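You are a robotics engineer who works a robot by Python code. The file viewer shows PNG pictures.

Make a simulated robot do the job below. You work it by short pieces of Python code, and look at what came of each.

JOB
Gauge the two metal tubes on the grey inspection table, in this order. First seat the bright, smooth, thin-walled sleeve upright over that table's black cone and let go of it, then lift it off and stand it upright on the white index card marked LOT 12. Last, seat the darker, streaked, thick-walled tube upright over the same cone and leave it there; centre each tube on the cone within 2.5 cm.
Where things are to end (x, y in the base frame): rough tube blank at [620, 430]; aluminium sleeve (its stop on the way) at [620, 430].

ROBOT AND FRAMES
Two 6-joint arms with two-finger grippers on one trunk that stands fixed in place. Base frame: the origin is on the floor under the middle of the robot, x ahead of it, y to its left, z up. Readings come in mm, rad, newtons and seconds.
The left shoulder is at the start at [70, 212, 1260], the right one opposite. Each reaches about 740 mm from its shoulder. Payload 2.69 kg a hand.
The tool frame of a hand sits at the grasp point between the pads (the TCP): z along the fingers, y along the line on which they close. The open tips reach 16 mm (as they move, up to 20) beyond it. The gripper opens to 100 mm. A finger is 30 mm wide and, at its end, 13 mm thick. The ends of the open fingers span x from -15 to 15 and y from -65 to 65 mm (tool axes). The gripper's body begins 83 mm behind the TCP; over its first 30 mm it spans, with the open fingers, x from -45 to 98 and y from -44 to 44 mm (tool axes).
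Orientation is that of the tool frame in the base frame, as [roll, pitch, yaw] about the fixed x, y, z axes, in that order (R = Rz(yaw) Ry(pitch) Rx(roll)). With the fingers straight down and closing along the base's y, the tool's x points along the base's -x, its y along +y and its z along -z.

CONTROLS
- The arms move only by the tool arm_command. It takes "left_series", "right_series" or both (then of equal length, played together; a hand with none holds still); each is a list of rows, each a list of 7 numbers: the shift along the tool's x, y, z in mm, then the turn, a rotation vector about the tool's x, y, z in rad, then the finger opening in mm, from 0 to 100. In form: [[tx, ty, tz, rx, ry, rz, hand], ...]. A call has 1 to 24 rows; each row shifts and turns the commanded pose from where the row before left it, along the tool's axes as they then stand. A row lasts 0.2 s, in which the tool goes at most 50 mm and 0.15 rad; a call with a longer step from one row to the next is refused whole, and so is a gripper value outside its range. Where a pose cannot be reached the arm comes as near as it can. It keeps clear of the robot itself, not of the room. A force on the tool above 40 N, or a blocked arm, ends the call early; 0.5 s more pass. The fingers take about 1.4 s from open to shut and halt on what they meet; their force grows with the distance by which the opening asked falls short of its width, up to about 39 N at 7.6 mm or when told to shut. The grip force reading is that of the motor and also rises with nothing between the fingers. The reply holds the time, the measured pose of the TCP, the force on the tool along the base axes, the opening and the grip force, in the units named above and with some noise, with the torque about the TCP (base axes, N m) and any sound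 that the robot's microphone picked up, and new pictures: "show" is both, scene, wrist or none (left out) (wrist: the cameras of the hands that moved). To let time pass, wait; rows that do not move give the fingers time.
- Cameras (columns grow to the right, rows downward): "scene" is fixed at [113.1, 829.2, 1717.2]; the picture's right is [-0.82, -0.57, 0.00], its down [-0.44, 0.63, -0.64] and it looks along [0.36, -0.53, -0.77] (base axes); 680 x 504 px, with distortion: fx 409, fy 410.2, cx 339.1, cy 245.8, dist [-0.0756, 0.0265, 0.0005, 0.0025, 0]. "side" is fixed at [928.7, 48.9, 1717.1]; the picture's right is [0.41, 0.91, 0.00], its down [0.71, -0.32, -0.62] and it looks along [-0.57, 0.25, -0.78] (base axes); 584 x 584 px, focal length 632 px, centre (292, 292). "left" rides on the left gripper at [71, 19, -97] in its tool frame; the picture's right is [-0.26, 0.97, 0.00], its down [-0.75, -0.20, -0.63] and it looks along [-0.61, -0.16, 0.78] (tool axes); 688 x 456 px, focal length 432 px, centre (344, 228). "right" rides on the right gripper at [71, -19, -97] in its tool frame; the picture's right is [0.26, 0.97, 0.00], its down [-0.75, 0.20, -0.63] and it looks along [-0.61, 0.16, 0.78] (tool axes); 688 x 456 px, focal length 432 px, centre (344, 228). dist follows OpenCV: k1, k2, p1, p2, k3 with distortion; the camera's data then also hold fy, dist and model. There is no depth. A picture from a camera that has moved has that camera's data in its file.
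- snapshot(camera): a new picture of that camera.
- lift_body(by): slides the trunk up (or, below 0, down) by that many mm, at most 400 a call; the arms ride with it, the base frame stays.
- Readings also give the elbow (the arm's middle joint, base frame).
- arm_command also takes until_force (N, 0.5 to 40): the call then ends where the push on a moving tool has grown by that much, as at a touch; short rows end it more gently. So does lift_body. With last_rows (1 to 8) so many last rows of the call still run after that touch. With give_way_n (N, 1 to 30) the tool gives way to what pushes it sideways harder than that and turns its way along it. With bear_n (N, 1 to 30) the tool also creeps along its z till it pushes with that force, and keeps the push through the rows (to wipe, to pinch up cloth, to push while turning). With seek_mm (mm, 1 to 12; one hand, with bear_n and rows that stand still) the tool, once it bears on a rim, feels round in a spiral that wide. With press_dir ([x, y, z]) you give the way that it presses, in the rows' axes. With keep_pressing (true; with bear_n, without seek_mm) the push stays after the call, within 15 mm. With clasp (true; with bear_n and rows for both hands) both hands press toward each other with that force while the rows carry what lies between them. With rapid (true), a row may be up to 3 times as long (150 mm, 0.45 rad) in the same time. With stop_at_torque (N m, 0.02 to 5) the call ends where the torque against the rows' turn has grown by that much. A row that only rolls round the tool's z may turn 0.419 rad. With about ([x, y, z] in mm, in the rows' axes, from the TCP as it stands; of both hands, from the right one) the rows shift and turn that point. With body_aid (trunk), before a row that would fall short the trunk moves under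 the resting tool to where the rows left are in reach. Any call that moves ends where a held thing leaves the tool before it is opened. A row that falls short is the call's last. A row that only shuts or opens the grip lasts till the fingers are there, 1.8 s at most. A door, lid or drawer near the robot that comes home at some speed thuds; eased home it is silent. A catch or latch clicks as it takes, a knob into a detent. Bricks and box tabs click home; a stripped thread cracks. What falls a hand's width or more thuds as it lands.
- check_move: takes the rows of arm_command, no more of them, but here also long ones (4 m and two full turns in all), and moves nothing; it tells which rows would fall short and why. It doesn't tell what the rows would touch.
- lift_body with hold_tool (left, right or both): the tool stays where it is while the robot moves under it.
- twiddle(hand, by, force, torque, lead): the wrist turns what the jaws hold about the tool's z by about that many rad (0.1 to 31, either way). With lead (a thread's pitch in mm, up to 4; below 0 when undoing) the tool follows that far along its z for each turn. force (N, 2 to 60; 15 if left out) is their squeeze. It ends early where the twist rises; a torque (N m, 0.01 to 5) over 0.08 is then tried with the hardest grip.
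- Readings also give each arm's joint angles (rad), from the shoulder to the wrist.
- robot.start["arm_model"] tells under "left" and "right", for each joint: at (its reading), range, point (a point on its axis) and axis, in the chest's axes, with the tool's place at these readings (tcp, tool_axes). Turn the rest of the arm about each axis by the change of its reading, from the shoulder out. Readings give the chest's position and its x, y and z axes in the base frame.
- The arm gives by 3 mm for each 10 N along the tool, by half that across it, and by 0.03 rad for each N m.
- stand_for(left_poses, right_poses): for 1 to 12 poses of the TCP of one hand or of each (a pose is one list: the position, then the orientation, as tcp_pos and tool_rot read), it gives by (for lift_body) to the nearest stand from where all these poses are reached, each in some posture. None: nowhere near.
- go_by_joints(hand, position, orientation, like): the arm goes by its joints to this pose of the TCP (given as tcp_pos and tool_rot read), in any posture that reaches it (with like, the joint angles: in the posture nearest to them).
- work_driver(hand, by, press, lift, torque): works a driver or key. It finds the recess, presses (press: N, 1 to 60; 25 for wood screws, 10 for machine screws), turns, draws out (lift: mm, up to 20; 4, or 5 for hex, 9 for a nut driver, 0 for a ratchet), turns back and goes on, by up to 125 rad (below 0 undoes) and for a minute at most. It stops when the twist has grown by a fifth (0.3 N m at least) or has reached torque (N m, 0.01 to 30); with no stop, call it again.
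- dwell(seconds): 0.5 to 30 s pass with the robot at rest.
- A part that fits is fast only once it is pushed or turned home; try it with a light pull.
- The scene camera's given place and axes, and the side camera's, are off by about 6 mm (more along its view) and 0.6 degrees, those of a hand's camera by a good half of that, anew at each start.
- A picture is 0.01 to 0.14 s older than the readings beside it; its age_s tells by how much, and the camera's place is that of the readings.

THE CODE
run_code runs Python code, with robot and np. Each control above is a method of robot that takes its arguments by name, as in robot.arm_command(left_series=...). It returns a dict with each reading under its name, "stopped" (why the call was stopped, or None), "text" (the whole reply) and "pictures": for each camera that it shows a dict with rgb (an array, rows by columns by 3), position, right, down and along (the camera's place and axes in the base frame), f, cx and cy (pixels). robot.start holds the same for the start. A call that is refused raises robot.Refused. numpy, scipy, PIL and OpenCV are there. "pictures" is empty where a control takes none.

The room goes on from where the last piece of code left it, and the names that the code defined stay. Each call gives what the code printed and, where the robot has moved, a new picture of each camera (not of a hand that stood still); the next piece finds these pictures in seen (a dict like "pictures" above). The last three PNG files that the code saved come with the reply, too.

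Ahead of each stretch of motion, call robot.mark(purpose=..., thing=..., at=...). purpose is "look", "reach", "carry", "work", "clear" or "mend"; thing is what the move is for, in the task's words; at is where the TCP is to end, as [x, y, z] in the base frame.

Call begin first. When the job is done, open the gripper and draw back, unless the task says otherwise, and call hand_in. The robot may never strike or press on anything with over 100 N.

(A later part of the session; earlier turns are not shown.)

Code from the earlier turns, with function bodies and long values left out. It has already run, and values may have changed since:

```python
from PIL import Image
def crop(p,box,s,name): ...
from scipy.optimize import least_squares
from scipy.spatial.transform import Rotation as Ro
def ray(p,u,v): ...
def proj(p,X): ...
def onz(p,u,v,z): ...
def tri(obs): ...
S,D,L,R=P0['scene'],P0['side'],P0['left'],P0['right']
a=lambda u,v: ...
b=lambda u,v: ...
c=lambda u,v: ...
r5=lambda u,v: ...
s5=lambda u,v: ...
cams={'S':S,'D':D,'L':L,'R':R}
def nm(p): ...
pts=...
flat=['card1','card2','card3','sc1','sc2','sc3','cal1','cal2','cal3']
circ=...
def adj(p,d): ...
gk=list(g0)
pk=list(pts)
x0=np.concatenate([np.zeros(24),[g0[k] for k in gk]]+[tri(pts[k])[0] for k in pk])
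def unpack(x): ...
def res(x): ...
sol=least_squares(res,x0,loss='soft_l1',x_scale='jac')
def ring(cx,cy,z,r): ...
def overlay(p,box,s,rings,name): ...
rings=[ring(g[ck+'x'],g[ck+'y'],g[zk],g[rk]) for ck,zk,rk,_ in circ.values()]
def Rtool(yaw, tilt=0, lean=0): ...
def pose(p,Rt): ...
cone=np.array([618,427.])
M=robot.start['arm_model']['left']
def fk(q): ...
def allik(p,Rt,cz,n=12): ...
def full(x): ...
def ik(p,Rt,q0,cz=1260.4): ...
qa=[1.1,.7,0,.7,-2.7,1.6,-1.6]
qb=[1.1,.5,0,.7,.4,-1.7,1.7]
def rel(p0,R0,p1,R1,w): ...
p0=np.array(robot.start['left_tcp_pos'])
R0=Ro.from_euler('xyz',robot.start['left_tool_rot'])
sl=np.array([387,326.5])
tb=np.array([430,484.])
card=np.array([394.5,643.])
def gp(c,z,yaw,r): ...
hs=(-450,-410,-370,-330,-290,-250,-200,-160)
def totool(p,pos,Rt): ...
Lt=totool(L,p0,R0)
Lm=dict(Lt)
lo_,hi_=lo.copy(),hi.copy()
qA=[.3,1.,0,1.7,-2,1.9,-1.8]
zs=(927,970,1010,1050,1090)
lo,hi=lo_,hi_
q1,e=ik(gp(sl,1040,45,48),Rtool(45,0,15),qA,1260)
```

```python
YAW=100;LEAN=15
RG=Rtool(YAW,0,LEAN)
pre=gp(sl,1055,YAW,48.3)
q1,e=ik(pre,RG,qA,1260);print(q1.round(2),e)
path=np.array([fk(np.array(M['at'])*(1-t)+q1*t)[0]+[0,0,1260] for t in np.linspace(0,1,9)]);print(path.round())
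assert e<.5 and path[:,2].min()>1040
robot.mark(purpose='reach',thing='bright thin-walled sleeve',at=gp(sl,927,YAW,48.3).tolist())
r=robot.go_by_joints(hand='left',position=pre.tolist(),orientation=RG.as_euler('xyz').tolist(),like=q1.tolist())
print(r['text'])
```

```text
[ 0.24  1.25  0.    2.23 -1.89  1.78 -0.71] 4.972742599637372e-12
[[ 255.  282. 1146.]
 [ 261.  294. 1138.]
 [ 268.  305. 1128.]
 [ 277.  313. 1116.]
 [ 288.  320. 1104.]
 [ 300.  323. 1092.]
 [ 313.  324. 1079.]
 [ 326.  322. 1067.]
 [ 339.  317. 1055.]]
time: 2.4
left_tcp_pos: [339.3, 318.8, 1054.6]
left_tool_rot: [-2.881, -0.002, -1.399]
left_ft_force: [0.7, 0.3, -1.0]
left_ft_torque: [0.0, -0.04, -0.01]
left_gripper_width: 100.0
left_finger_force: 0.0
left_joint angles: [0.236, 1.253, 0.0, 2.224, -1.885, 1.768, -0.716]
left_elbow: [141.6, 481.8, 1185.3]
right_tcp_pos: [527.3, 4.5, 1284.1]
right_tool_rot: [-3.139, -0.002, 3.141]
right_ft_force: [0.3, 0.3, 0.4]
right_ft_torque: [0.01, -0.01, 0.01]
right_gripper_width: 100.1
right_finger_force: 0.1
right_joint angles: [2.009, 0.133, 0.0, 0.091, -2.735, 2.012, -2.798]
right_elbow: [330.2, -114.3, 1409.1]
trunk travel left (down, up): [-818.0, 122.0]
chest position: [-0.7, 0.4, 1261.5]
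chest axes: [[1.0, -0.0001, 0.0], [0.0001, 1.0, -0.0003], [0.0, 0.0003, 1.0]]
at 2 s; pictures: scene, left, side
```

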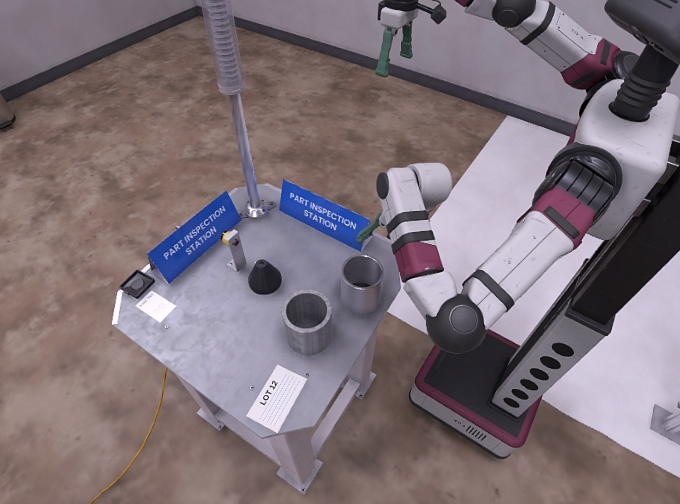

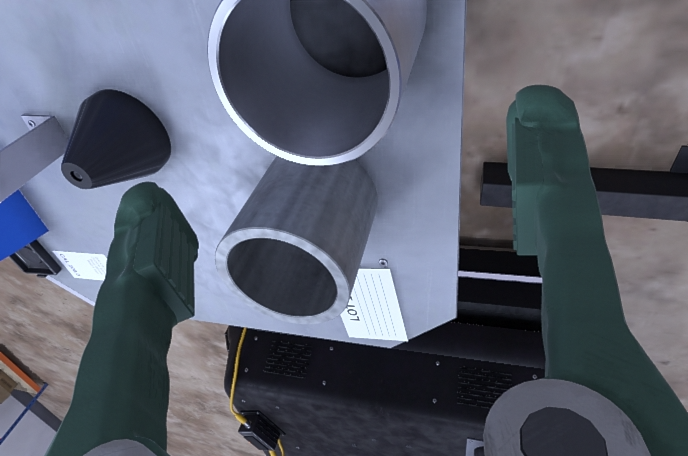

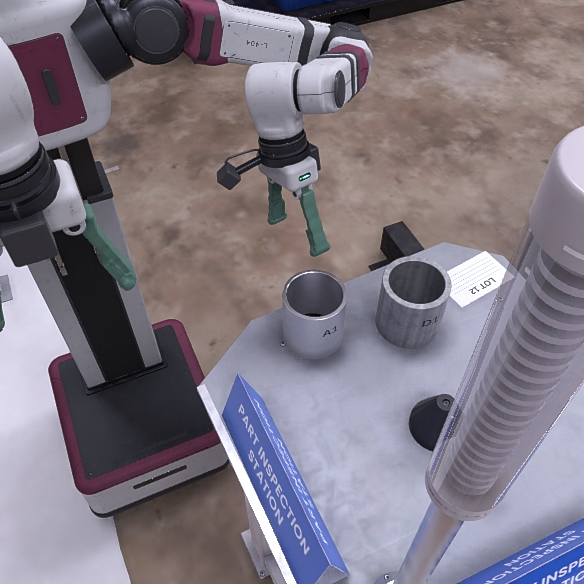

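```python
L2=seen['left'];r2=r
def camR(p): return np.stack([p['right'],p['down'],p['along']],1)
def adjL(p,d):
    T=camR(p)@camR(L).T
    return adj(p,np.concatenate([T@d[:3],T@d[3:]]))
overlay(adjL(L2,sol.x[12:18]),(40,0,440,360),3,rings,'a.png')
crop(L2,(40,0,440,360),3,'b.png')
```

```text
at 2 s; pictures: a.png, b.png
```

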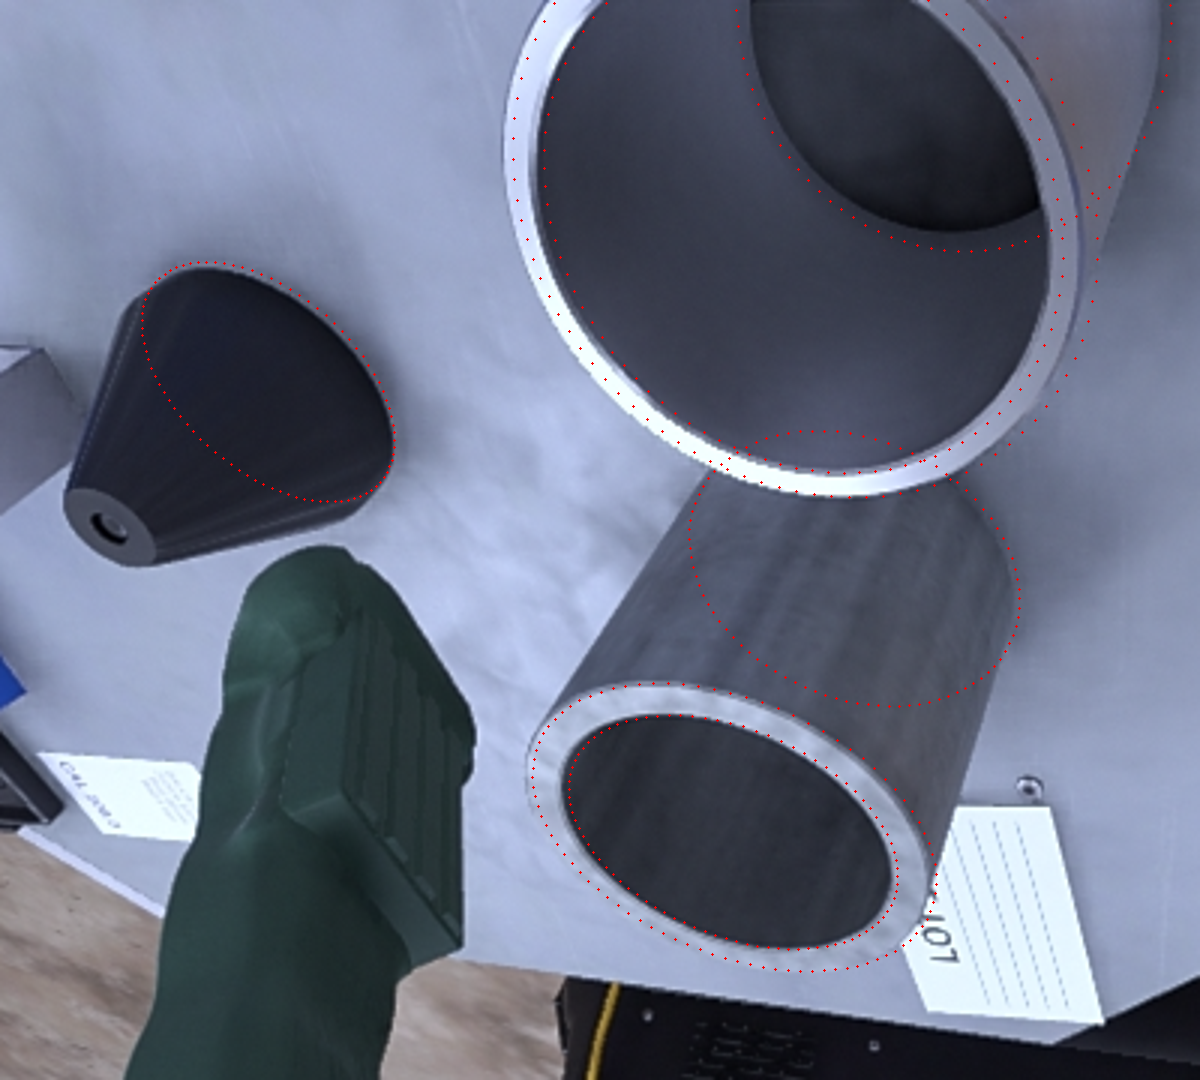

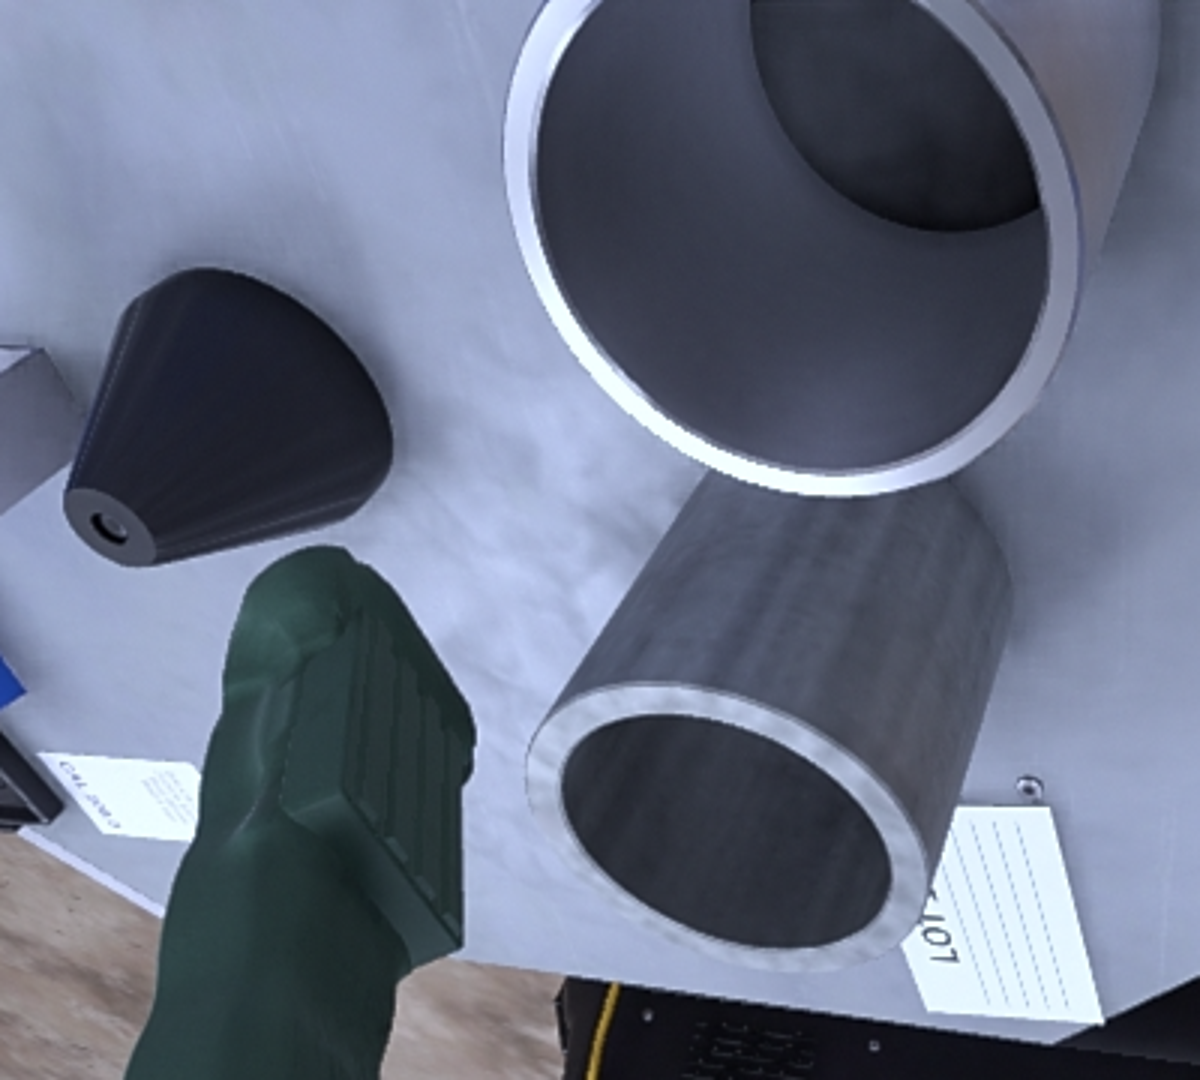

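```python
e3=lambda u,v:(L2,40+u/3-.5,v/3-.5)
extra={'L2':L2}
def nm(p): return [k for k,v in {**cams,**extra}.items() if v is p][0]
pts['cone'].append(e3(110,526));pts['sc2'].append(e3(1029,788));pts['card3'].append(e3(1104,1023));pts['card2'].append(e3(927,1011));pts['cal1'].append(e3(38,752));pts['cal2'].append(e3(103,834));pts['cal3'].append(e3(193,763))
circ['so'][3].extend([e3(503,150),e3(835,497),e3(1083,255),e3(546,2),e3(620,402)])
circ['si'][3].extend([e3(537,165),e3(830,470),e3(1048,255),e3(601,2),e3(920,2)])
circ['sbi']=('s','tz','sri',[e3(750,10),e3(955,232),e3(1035,211),e3(810,165)])
circ['to'][3].extend([e3(526,775),e3(660,680),e3(928,885),e3(800,970)])
circ['ti'][3].extend([e3(562,790),e3(675,715),e3(891,872),e3(785,948)])
circ['cb'][3].extend([e3(207,267),e3(392,440),e3(320,317)])
def unpack(x):
    C={k:adj(cams[k],x[6*i:6*i+6]) for i,k in enumerate(cams)}
    for k,v in extra.items():C[k]=adjL(v,x[12:18])
    g=dict(zip(gk,x[24:24+len(gk)]));X=dict(zip(pk,x[24+len(gk):].reshape(-1,3)))
    g['cx'],g['cy']=X['cone'][:2]
    return C,g,X
sol=least_squares(res,sol.x,loss='soft_l1',x_scale='jac')
C,g,X=unpack(sol.x)
print({k:round(float(v),1) for k,v in g.items()},X['cone']);print(sol.x[:24].reshape(4,6).round(3));print(np.abs(res(sol.x)).max(),res(sol.x).std())
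card=((X['card1']+X['card3'])/2)[:2];print('card',card)
assert np.hypot(g['sx']-sl[0],g['sy']-sl[1])<5
sl=np.array([g['sx'],g['sy']]);tb=np.array([g['tx'],g['ty']]);cone=X['cone'][:2].copy()
cmd={'p':np.array(r['left_tcp_pos']),'R':Ro.from_euler('xyz',r['left_tool_rot'])}
def mkrows(wps):
    p,Rc=cmd['p'],cmd['R'];rows=[]
    for p1,R1,w in wps: rows.append(rel(p,Rc,p1,R1,w));p,Rc=np.array(p1,float),R1
    return rows
def brief(r): print({k[5:] if k.startswith('left_') else k:v for k,v in r.items() if k.startswith('left') or k in('stopped','time','chest position','sound')})
def run(wps,**kw):
    r=robot.arm_command(left_series=mkrows(wps),**kw)
    if r['stopped'] or 'give_way_n' in kw: cmd['p']=np.array(r['left_tcp_pos']);cmd['R']=Ro.from_euler('xyz',r['left_tool_rot'])
    else: cmd['p']=np.array(wps[-1][0],float);cmd['R']=wps[-1][1]
    print('\n'.join(l for l in r['text'].split('\n') if not l.startswith(('right','trunk','chest axes'))));return r
def line(p0,p1,Rt,w,n): return [(p0+(np.array(p1)-p0)*(.5-.5*np.cos(np.pi*i/n)),Rt,w) for i in range(1,n+1)]
wps=line(cmd['p'],gp(sl,g['sz']+32,YAW,48.3),RG,28,6)
print(robot.check_move(left_series=mkrows(wps+[(gp(sl,927,YAW,48.3),RG,28),(gp(sl,1020,YAW,48.3),RG,28),(gp(cone,1030,YAW,48.3),RG,28),(gp(cone,922,YAW,48.3),RG,28),(gp(cone,1060,YAW,48.3),RG,28),(gp(card,1060,YAW,48.3),RG,28),(gp(card,922,YAW,48.3),RG,28)]))['text'])
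r=run(wps)
```

```text
{'sx': 388.4, 'sy': 327.5, 'tx': 431.5, 'ty': 485.6, 'sz': 946.1, 'ttz': 946.1, 'tz': 836.3, 'sro': 50.1, 'sri': 44.4, 'tro': 53.9, 'tri': 44.0, 'cr': 42.9, 'cx': 618.7, 'cy': 428.2} [618.71491205 428.23326079 910.10948727]
[[ 4.564e+00  3.060e-01 -3.140e-01 -8.000e-03  7.000e-03  1.000e-03]
 [ 1.577e+00 -8.800e-01  1.370e+00 -0.000e+00 -2.000e-03  1.000e-03]
 [ 1.108e+00  1.148e+00 -1.650e-01  5.000e-03 -3.000e-03 -0.000e+00]
 [ 1.304e+00 -4.090e-01  4.600e-02  3.000e-03 -6.000e-03  2.000e-03]]
3.5151817246861583 0.6096317430043524
card [395.80336155 646.73404518]
every row is in reach
time: 4.1
left_tcp_pos: [341.9, 319.8, 978.5]
left_tool_rot: [-2.878, 0.0, -1.388]
left_ft_force: [-0.5, -0.3, -0.4]
left_ft_torque: [0.01, 0.02, 0.01]
left_gripper_width: 27.6
left_finger_force: 0.1
left_joint angles: [0.066, 1.03, 0.0, 2.178, -2.173, 1.726, -0.867]
left_elbow: [108.5, 458.0, 1115.8]
left joints allow a turn about the tool's z of: [2.094, -3.84]
chest position: [-0.6, 0.3, 1261.5]
at 4 s; pictures: scene, left, side
```

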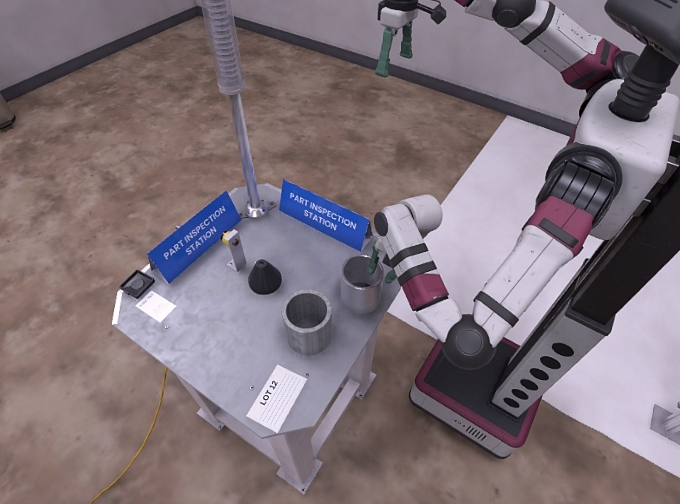

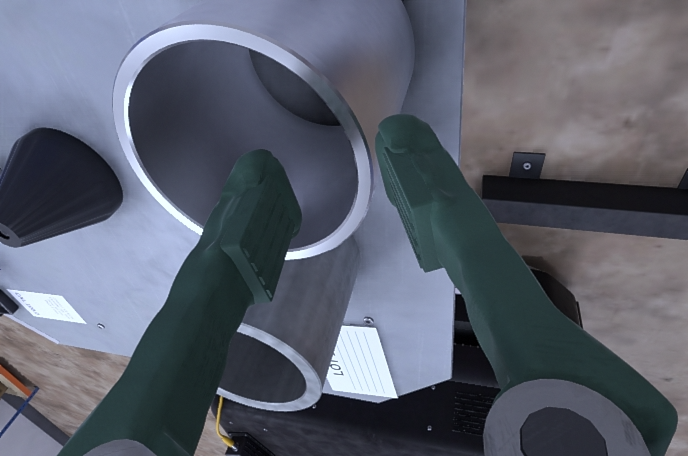

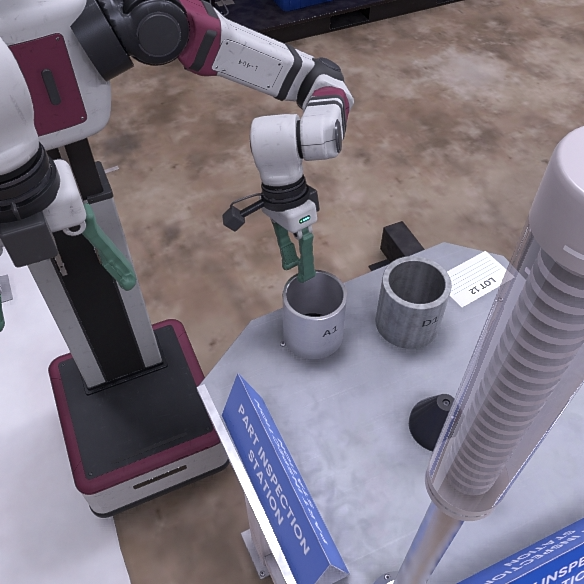

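```python
L3=seen['left'];r3=r
rings=[ring(g[ck+'x'],g[ck+'y'],g[zk],g[rk]) for ck,zk,rk,_ in circ.values()]
overlay(adjL(L3,sol.x[12:18]),(90,0,490,330),3,rings,'a.png')
crop(L3,(200,100,480,320),4,'b.png')
```

```text
at 4 s; pictures: a.png, b.png
```

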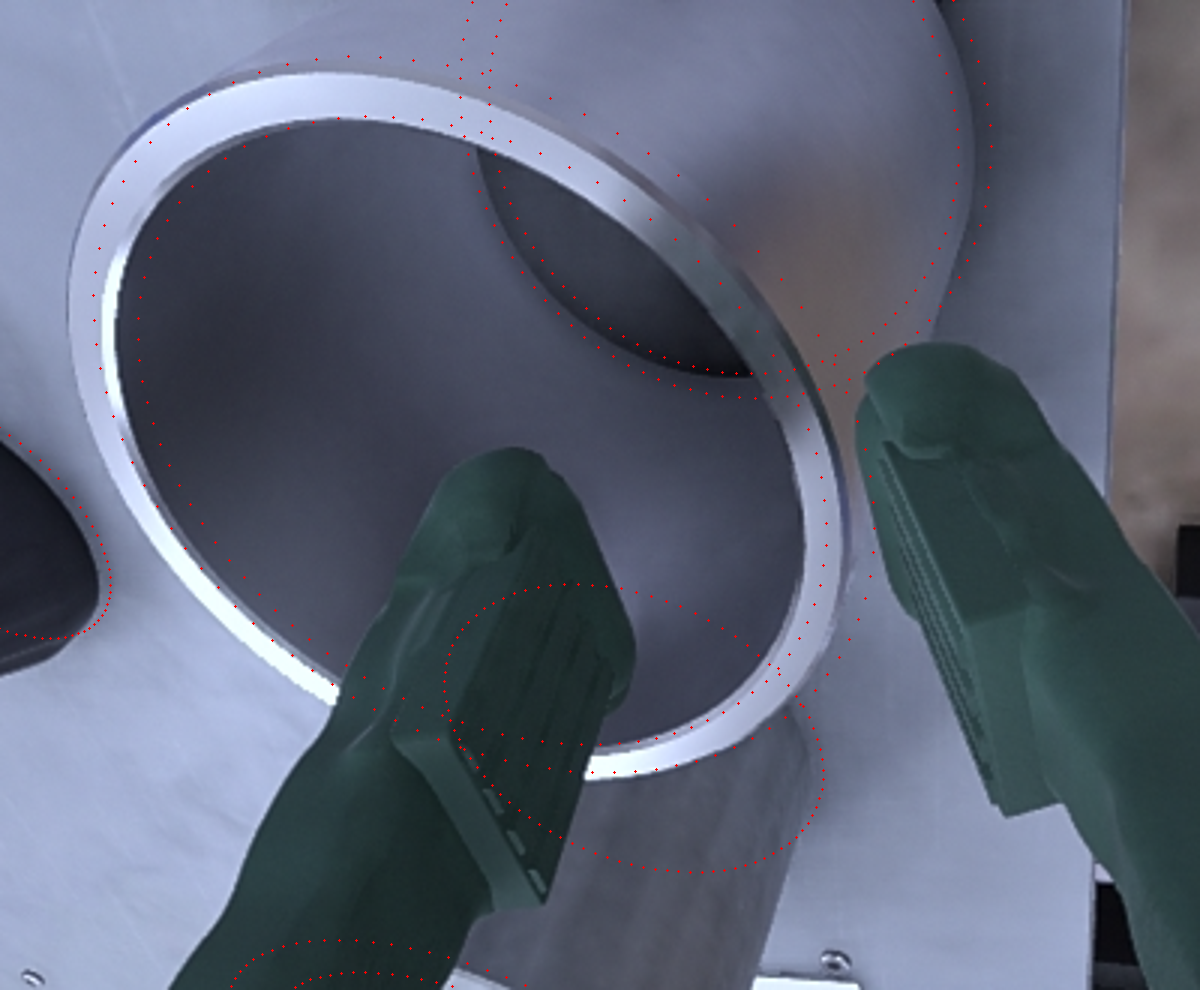

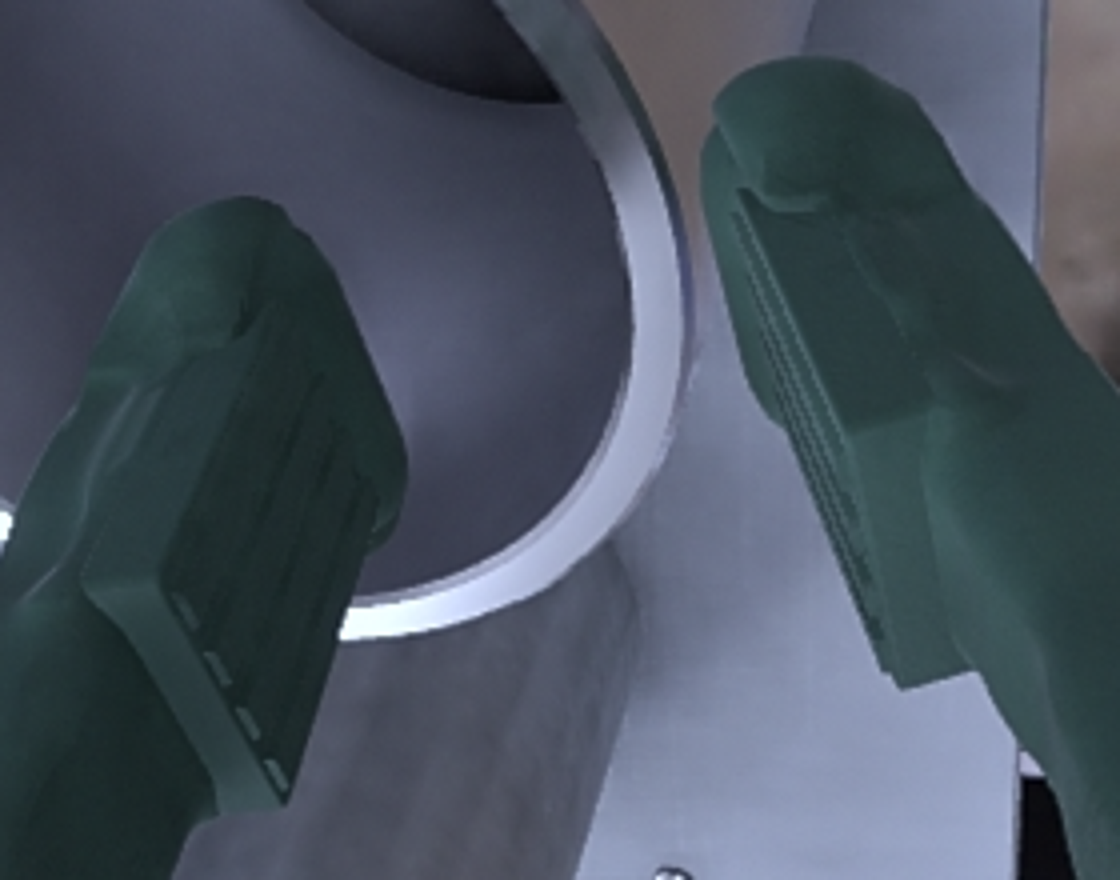

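```python
f3=lambda u,v:(L3,90+u/3-.5,v/3-.5)
extra['L3']=L3
pts['sc2'].append(f3(835,962))
circ['so'][3].extend([f3(67,300),f3(330,70),f3(850,540),f3(600,780),f3(220,616),f3(130,137),f3(700,228)])
circ['si'][3].extend([f3(116,320),f3(340,120),f3(805,540),f3(610,748),f3(600,207),f3(220,570)])
circ['sbi'][3].extend([f3(480,170),f3(735,378),f3(580,318)])
circ['sb'][3].extend([f3(974,160)])
circ['cb'][3].extend([f3(98,580),(L3,45,127.5)])
circ['to'][3].extend([(L3,321.5,388),(L3,285,410.5)]);circ['ti'][3].extend([(L3,305.5,385),(L3,277,402)])
pts['card3'].append((L3,397.5,398.5))
h4=lambda u,v:(200+u/4-.5,100+v/4-.5)
fing={'o_top':[((1,-1),(155,261.5)),((1,1),(516.2,182.8)),((-1,-1),(194.2,314.5)),((-1,1),(517.2,254.5))],
'o_low':[((1,-1),(160,202)),((1,1),(515.2,117.8))],
'n_top':[((1,-1),h4(158,581)),((1,1),h4(850,434)),((-1,-1),h4(285,806)),((-1,1),h4(902,690))],
'n_low':[((1,-1),h4(268,310)),((1,1),h4(738,188))]}
fk_=list(fing);n0=len(x0)
def unp2(x):
    C,g,X=unpack(x[:n0]);F=x[n0+1:n0+9].reshape(4,2);nz=x[n0+9:].reshape(-1,6)
    for k,dn in zip(['L']+list(extra),nz):C[k]=adj(C[k],dn)
    return C,g,X,x[n0],F,nz
def res2(x):
    C,g,X,hw,F,nz=unp2(x);r=[]
    for i,k in enumerate(cams):
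        s=1 if k in'SD' else .55
        r+=list(x[6*i:6*i+3]/(4.5*s))+list(x[6*i+3:6*i+6]/(0.007*s))
    for dn in nz:r+=list(dn[:3]/.4)+list(dn[3:]/.002)
    for k in pk:
        for p,u,v in pts[k]: r+=list((proj(C[nm(p)],X[k])[0]-[u,v])/0.6)
    for k in flat:r.append((X[k][2]-g['tz']-.5)/.7)
    for k,(ck,zk,rk,obs) in circ.items():
        for p,u,v in obs:
            Y=onz(C[nm(p)],u,v,g[zk]);sc=np.linalg.norm(Y-p['position'])/p['f']
            r.append((np.hypot(Y[0]-g[ck+'x'],Y[1]-g[ck+'y'])-g[rk])/max(sc*.7,.4))
    Lt=totool(adj(L,x[12:18]),p0,R0)
    for k,(y,z) in zip(fk_,F):
        for (sx,sy),uv in fing[k]: r+=list((proj(Lt,np.array([sx*hw,sy*y,z]))[0]-uv)/1.)
    return np.array(r)
sol2=least_squares(res2,np.concatenate([sol.x,[10,43,-20,51,7,18,-20,13,8],np.zeros(18)]),loss='soft_l1',x_scale='jac',max_nfev=40)
C,g,X,hw,F,nz=unp2(sol2.x)
print({k:round(float(v),1) for k,v in g.items()},X['cone']);print(sol2.x[:24].reshape(4,6).round(3));print(np.abs(res2(sol2.x)).max(),res2(sol2.x).std())
print(hw,F.round(1),nz.round(3));print(res2(sol2.x)[-24:].round(1))
print('pad angles',[np.degrees(np.arctan2(*(F[i+1]-F[i]))) for i in(0,2)])
print('card',((X['card1']+X['card3'])/2))
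```

```text
{'sx': 389.0, 'sy': 327.3, 'tx': 432.0, 'ty': 485.1, 'sz': 948.3, 'ttz': 948.1, 'tz': 839.1, 'sro': 49.9, 'sri': 44.3, 'tro': 54.0, 'tri': 43.8, 'cr': 43.0, 'cx': 619.1, 'cy': 427.9} [619.07874504 427.94849096 912.49758683]
[[ 4.114e+00 -6.700e-01 -4.870e-01 -8.000e-03  5.000e-03  2.000e-03]
 [ 1.383e+00 -1.087e+00  1.615e+00  0.000e+00 -2.000e-03  1.000e-03]
 [ 1.111e+00  8.710e-01  5.230e-01  5.000e-03 -4.000e-03  0.000e+00]
 [ 1.116e+00 -2.060e-01  5.180e-01  5.000e-03 -8.000e-03  2.000e-03]]
3.439848018540741 0.697396071797157
10.269447125836775 [[ 42.5 -22.1]
 [ 50.7   5.4]
 [ 20.3 -22.6]
 [ 17.1   5.7]] [[ 1.120e-01  8.200e-02 -2.240e-01  0.000e+00 -3.000e-03  0.000e+00]
 [ 2.600e-01  1.100e-02  5.520e-01 -0.000e+00 -1.000e-03 -1.000e-03]
 [-1.376e+00 -7.100e-02 -1.690e-01 -1.000e-03  2.000e-03  1.000e-03]]
[-0.9 -0.  -0.6  0.8 -0.   0.2 -0.1 -1.3  0.2  0.4 -0.  -0.3 -0.2 -0.2
 -0.5 -0.6  0.1  0.5  0.2  0.2  0.9 -0.9  2.6  1.1]
pad angles [np.float64(16.788349960286364), np.float64(-6.307251095852185)]
card [396.61834948 645.94208282 839.86679758]
at 4 s; pictures: none, as the robot has not moved
```

```python
sl=np.array([g['sx'],g['sy']]);tb=np.array([g['tx'],g['ty']]);cone=X['cone'][:2].copy();card=((X['card1']+X['card3'])/2)[:2]
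LEAN=17;RG=Rtool(YAW,0,LEAN)
G=gp(sl,923,YAW,49)
robot.mark(purpose='reach',thing='bright thin-walled sleeve',at=G.tolist())
r=run(line(cmd['p'],G,RG,28,5))
if not r['stopped'] and np.linalg.norm(r['left_ft_force'])<4:
    r=run([(G,RG,0)])
```

```text
time: 5.5
left_tcp_pos: [341.2, 318.6, 923.3]
left_tool_rot: [-2.848, -0.003, -1.389]
left_ft_force: [0.4, -0.5, -0.2]
left_ft_torque: [0.01, 0.0, -0.01]
left_gripper_width: 27.6
left_finger_force: 0.1
left_joint angles: [-0.052, 0.874, 0.0, 2.121, -2.377, 1.62, -1.002]
left_elbow: [87.1, 434.4, 1074.3]
left joints allow a turn about the tool's z of: [1.92, -4.014]
chest position: [-0.6, 0.3, 1261.5]
time: 7.1
left_tcp_pos: [341.4, 318.9, 923.9]
left_tool_rot: [-2.849, 0.004, -1.39]
left_ft_force: [0.0, 0.1, 0.0]
left_mean force: [-0.71, -0.16, 0.01]
left_ft_torque: [0.0, 0.31, -0.01]
left_gripper_width: 7.7
left_finger_force: 39.1
left_joint angles: [-0.051, 0.869, 0.0, 2.119, -2.382, 1.628, -1.005]
left_elbow: [84.4, 435.9, 1071.7]
left joints allow a turn about the tool's z of: [1.92, -4.014]
chest position: [-0.7, 0.5, 1261.5]
at 7 s; pictures: scene, left, side
```

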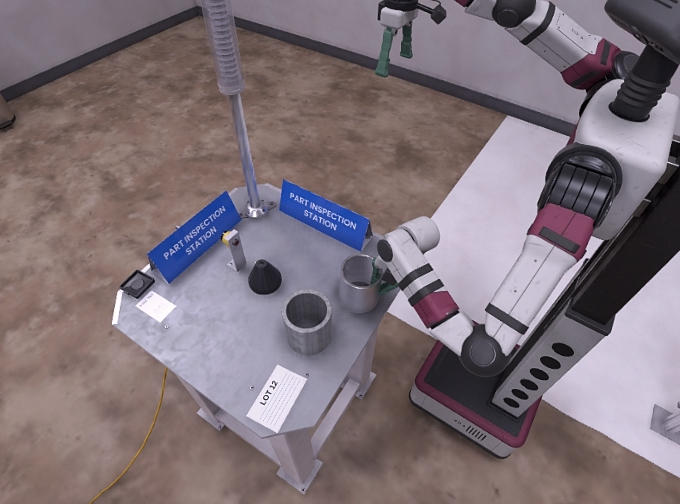

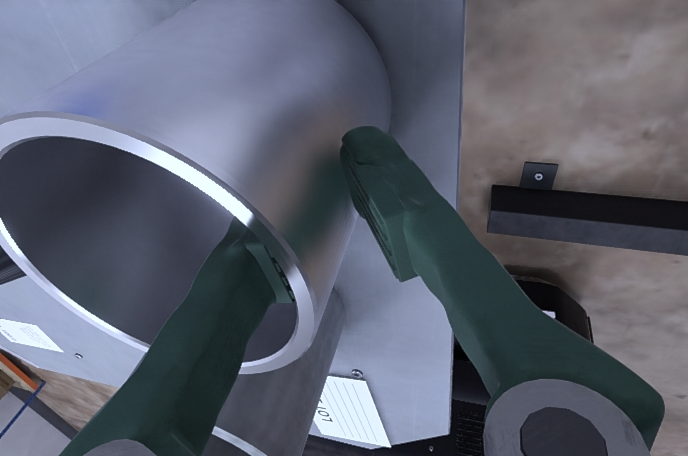

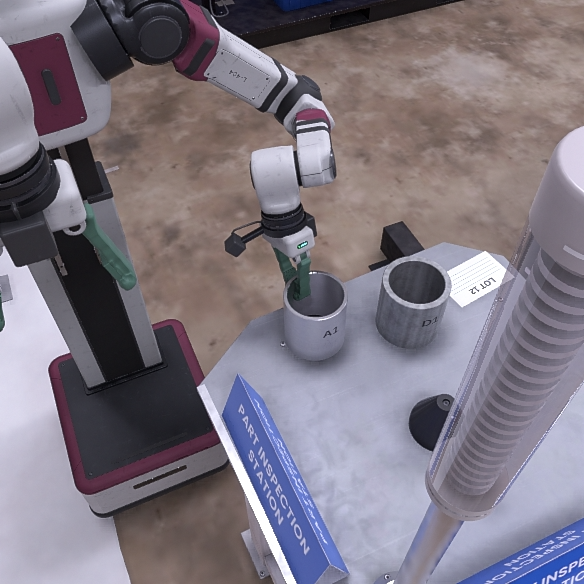

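```python
from scipy.interpolate import PchipInterpolator
def curve(ps,R0_,R1_,w,n):
    ps=np.array(ps,float);s=np.r_[0,np.cumsum(np.linalg.norm(np.diff(ps,axis=0),axis=1))];f=PchipInterpolator(s/s[-1],ps)
    dv=(R0_.inv()*R1_).as_rotvec();out=[]
    for i in range(1,n+1):
        t=.5-.5*np.cos(np.pi*i/n);out.append((f(t),R0_*Ro.from_rotvec(dv*t),w))
    return out
seenG=dict(seen);rG=r
top=gp(cone,1022,YAW,50)
robot.mark(purpose='carry',thing='bright thin-walled sleeve',at=gp(cone,923,YAW,50).tolist())
dv=top-G
r=run(curve([G,G+[0,0,30],[*(G+.25*dv)[:2]+[0,-10],1005],[*(G+.55*dv)[:2]+[0,-10],1028],top],RG,RG,0,14))
```

```text
time: 9.1
left_tcp_pos: [429.9, 346.9, 1020.4]
left_tool_rot: [-2.844, 0.001, -1.394]
left_ft_force: [0.0, 0.5, 0.3]
left_ft_torque: [-0.02, 0.0, -0.03]
left_gripper_width: 0.0
left_finger_force: 36.0
left_joint angles: [0.356, 0.99, 0.0, 1.852, -2.183, 1.792, -1.07]
left_elbow: [180.7, 446.2, 1126.8]
left joints allow a turn about the tool's z of: [1.92, -4.014]
chest position: [-1.0, 0.3, 1260.9]
stopped in row 7 (left hand): the held thing left the tool; the commanded pose is now the measured one
at 9 s; pictures: scene, left, side
```

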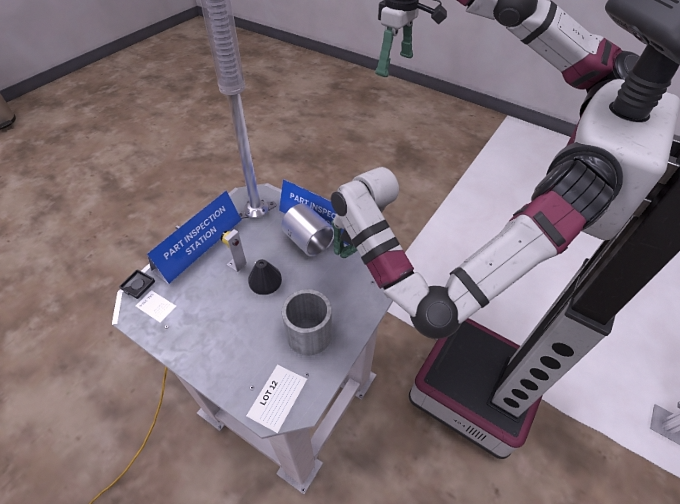

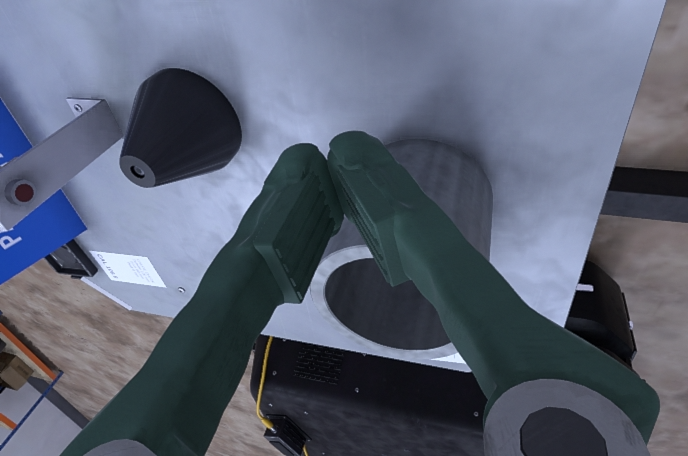

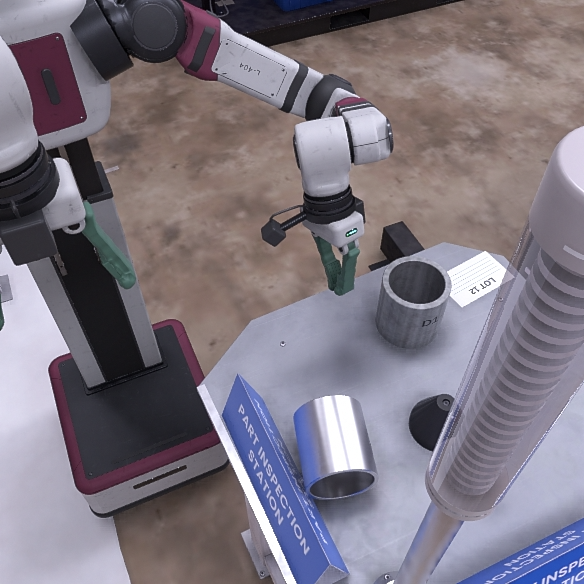

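```python
seenF=dict(seen)
s1=robot.snapshot(camera='scene');d1=robot.snapshot(camera='side');print(s1['text'][:200])
S1=s1['pictures']['scene'];D1=d1['pictures']['side']
def cr(p,box,s): im=Image.fromarray(p['rgb']).crop(box);return np.array(im.resize((im.width*s,im.height*s),Image.BICUBIC))
Image.fromarray(np.hstack([cr(S,(260,165,400,325),5),cr(S1,(260,165,400,325),5)])).save('a.png')
Image.fromarray(np.hstack([cr(D,(195,360,395,584),4),cr(D1,(195,360,395,584),4)])).save('b.png')
rings=[ring(g[ck+'x'],g[ck+'y'],g[zk],g[rk]) for ck,zk,rk,_ in circ.values()]
dL=sol2.x[12:18]
overlay(adjL(seenG['left'],dL),(0,0,460,400),3,rings,'c.png')
print(rG['text']);print(r['text'])
```

```text
taken
time: 7.1
left_tcp_pos: [341.4, 318.9, 923.9]
left_tool_rot: [-2.849, 0.004, -1.39]
left_ft_force: [0.0, 0.1, 0.0]
left_mean force: [-0.71, -0.16, 0.01]
left_ft_torque: [0.0, 0.31, -0.01]
left_gripper_width: 7.7
left_finger_force: 39.1
left_joint angles: [-0.051, 0.869, 0.0, 2.119, -2.382, 1.628, -1.005]
left_elbow: [84.4, 435.9, 1071.7]
right_tcp_pos: [527.4, 4.6, 1284.1]
right_tool_rot: [-3.139, -0.002, -3.14]
right_ft_force: [-0.3, 1.1, 0.1]
right_mean force: [-0.2, -0.16, -0.15]
right_ft_torque: [-0.01, -0.03, 0.01]
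right_gripper_width: 100.1
right_finger_force: 0.1
right_joint angles: [2.009, 0.133, 0.0, 0.091, -2.735, 2.012, -2.798]
right_elbow: [330.2, -114.3, 1409.1]
left joints allow a turn about the tool's z of: [1.92, -4.014]
trunk travel left (down, up): [-818.0, 122.0]
chest position: [-0.7, 0.5, 1261.5]
chest axes: [[1.0, 0.0001, -0.0001], [-0.0001, 1.0, -0.0004], [0.0001, 0.0004, 1.0]]
time: 9.1
left_tcp_pos: [429.9, 346.9, 1020.4]
left_tool_rot: [-2.844, 0.001, -1.394]
left_ft_force: [0.0, 0.5, 0.3]
left_ft_torque: [-0.02, 0.0, -0.03]
left_gripper_width: 0.0
left_finger_force: 36.0
left_joint angles: [0.356, 0.99, 0.0, 1.852, -2.183, 1.792, -1.07]
left_elbow: [180.7, 446.2, 1126.8]
right_tcp_pos: [526.2, 2.6, 1284.8]
right_tool_rot: [-3.141, -0.001, -3.14]
right_ft_force: [-0.3, -0.1, 0.1]
right_ft_torque: [0.04, -0.02, -0.01]
right_gripper_width: 100.1
right_finger_force: 0.1
right_joint angles: [2.018, 0.133, 0.0, 0.07, -2.735, 2.002, -2.803]
right_elbow: [331.4, -109.0, 1414.4]
left joints allow a turn about the tool's z of: [1.92, -4.014]
trunk travel left (down, up): [-819.0, 121.0]
chest position: [-1.0, 0.3, 1260.9]
chest axes: [[1.0, 0.0, 0.0006], [0.0, 1.0, -0.0001], [-0.0006, 0.0001, 1.0]]
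stopped in row 7 (left hand): the held thing left the tool; the commanded pose is now the measured one
at 10 s; pictures: a.png, b.png, c.png
```

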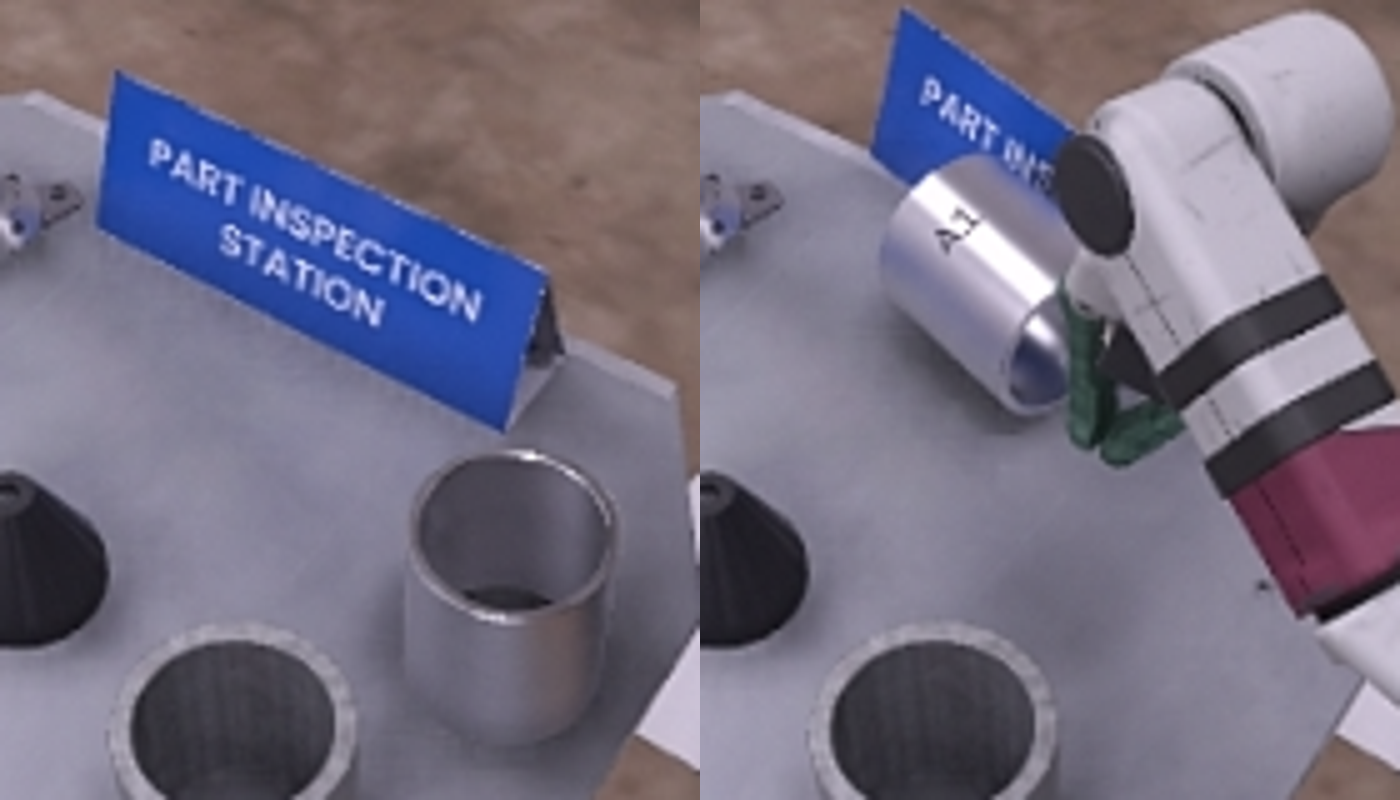

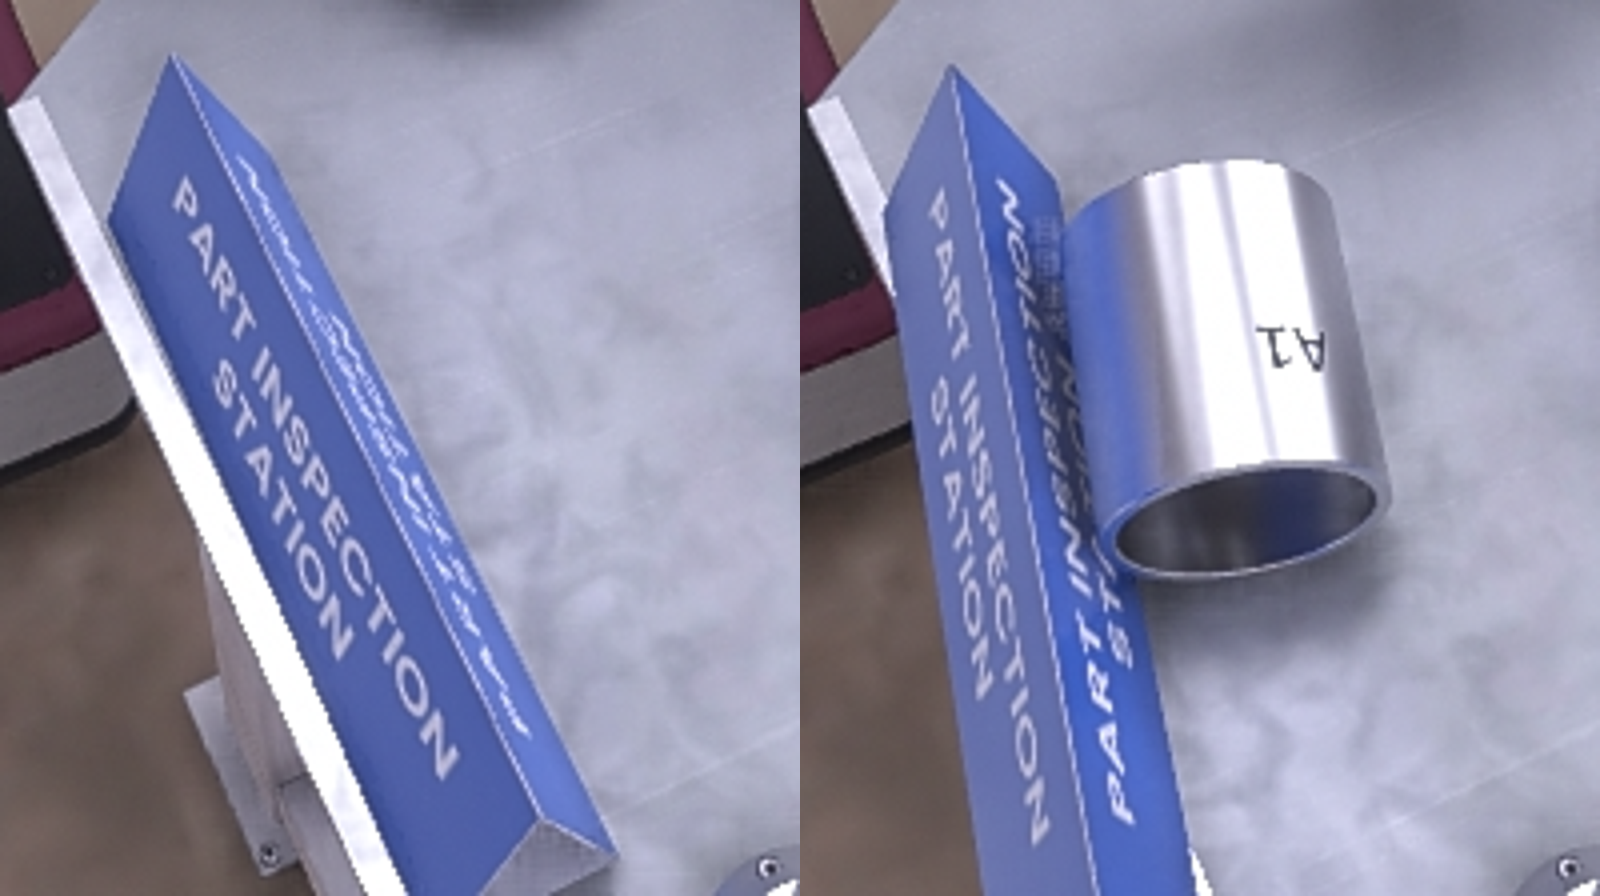

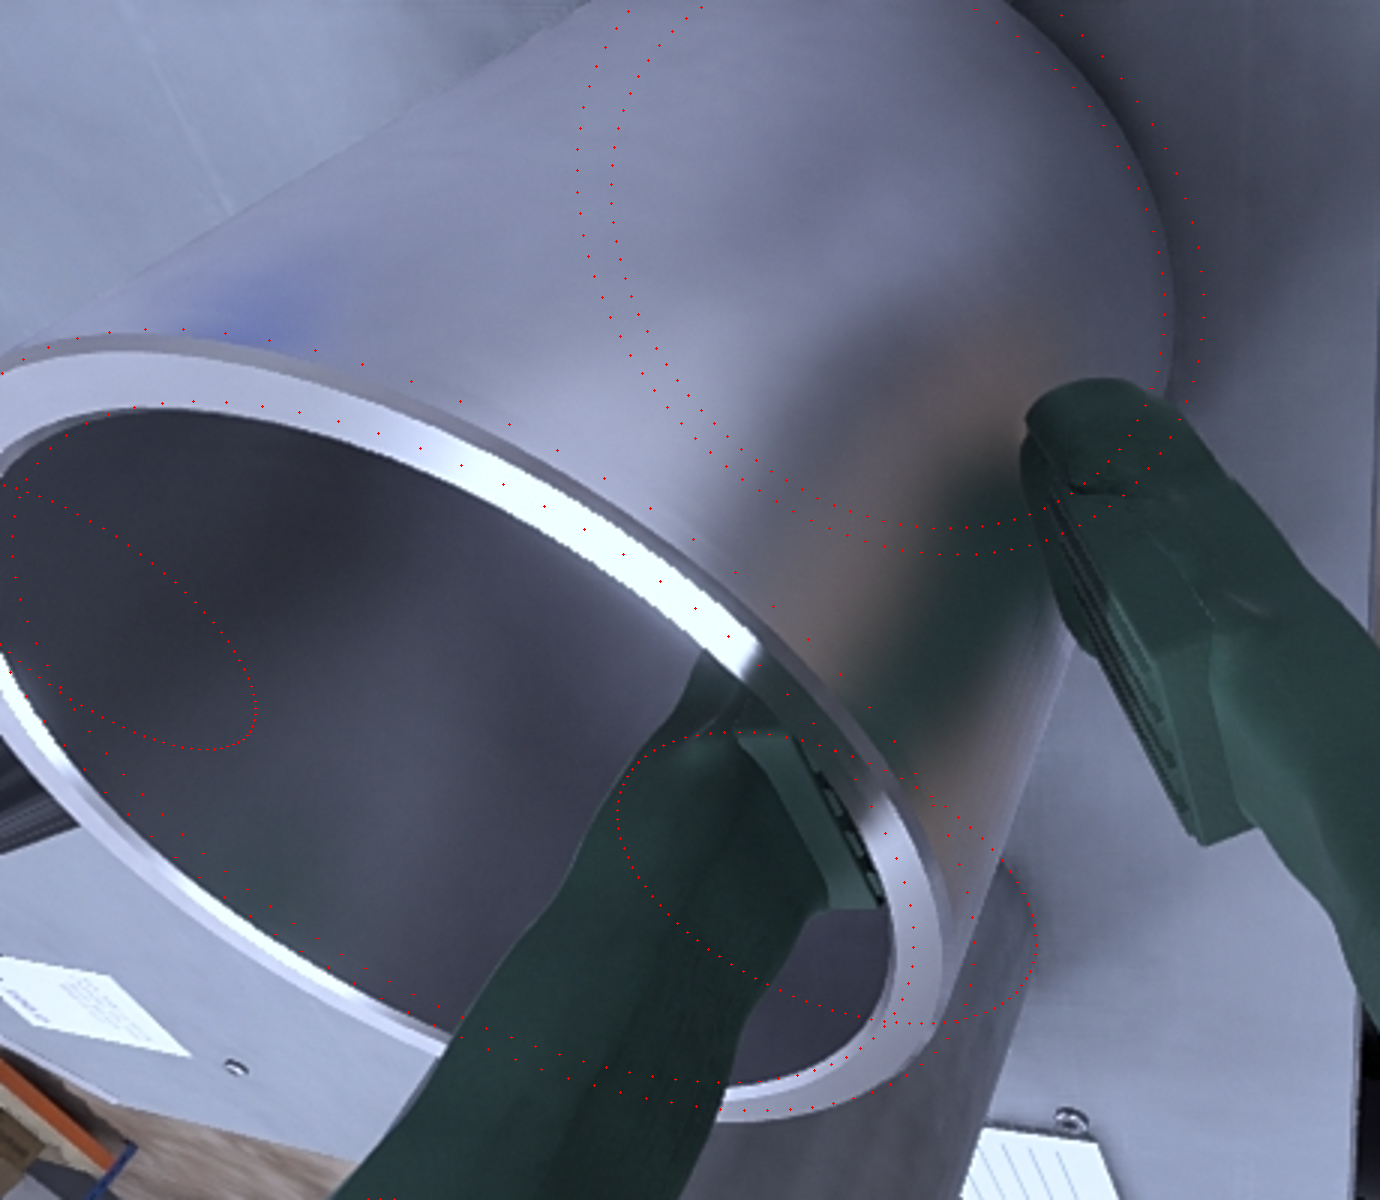

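```python
d2=robot.snapshot(camera='side');D2=d2['pictures']['side']
Image.fromarray(np.hstack([cr(D1,(195,360,395,584),3),cr(D2,(195,360,395,584),3)])).save('b.png',compress_level=1)
```

```text
at 10 s; pictures: b.png
```

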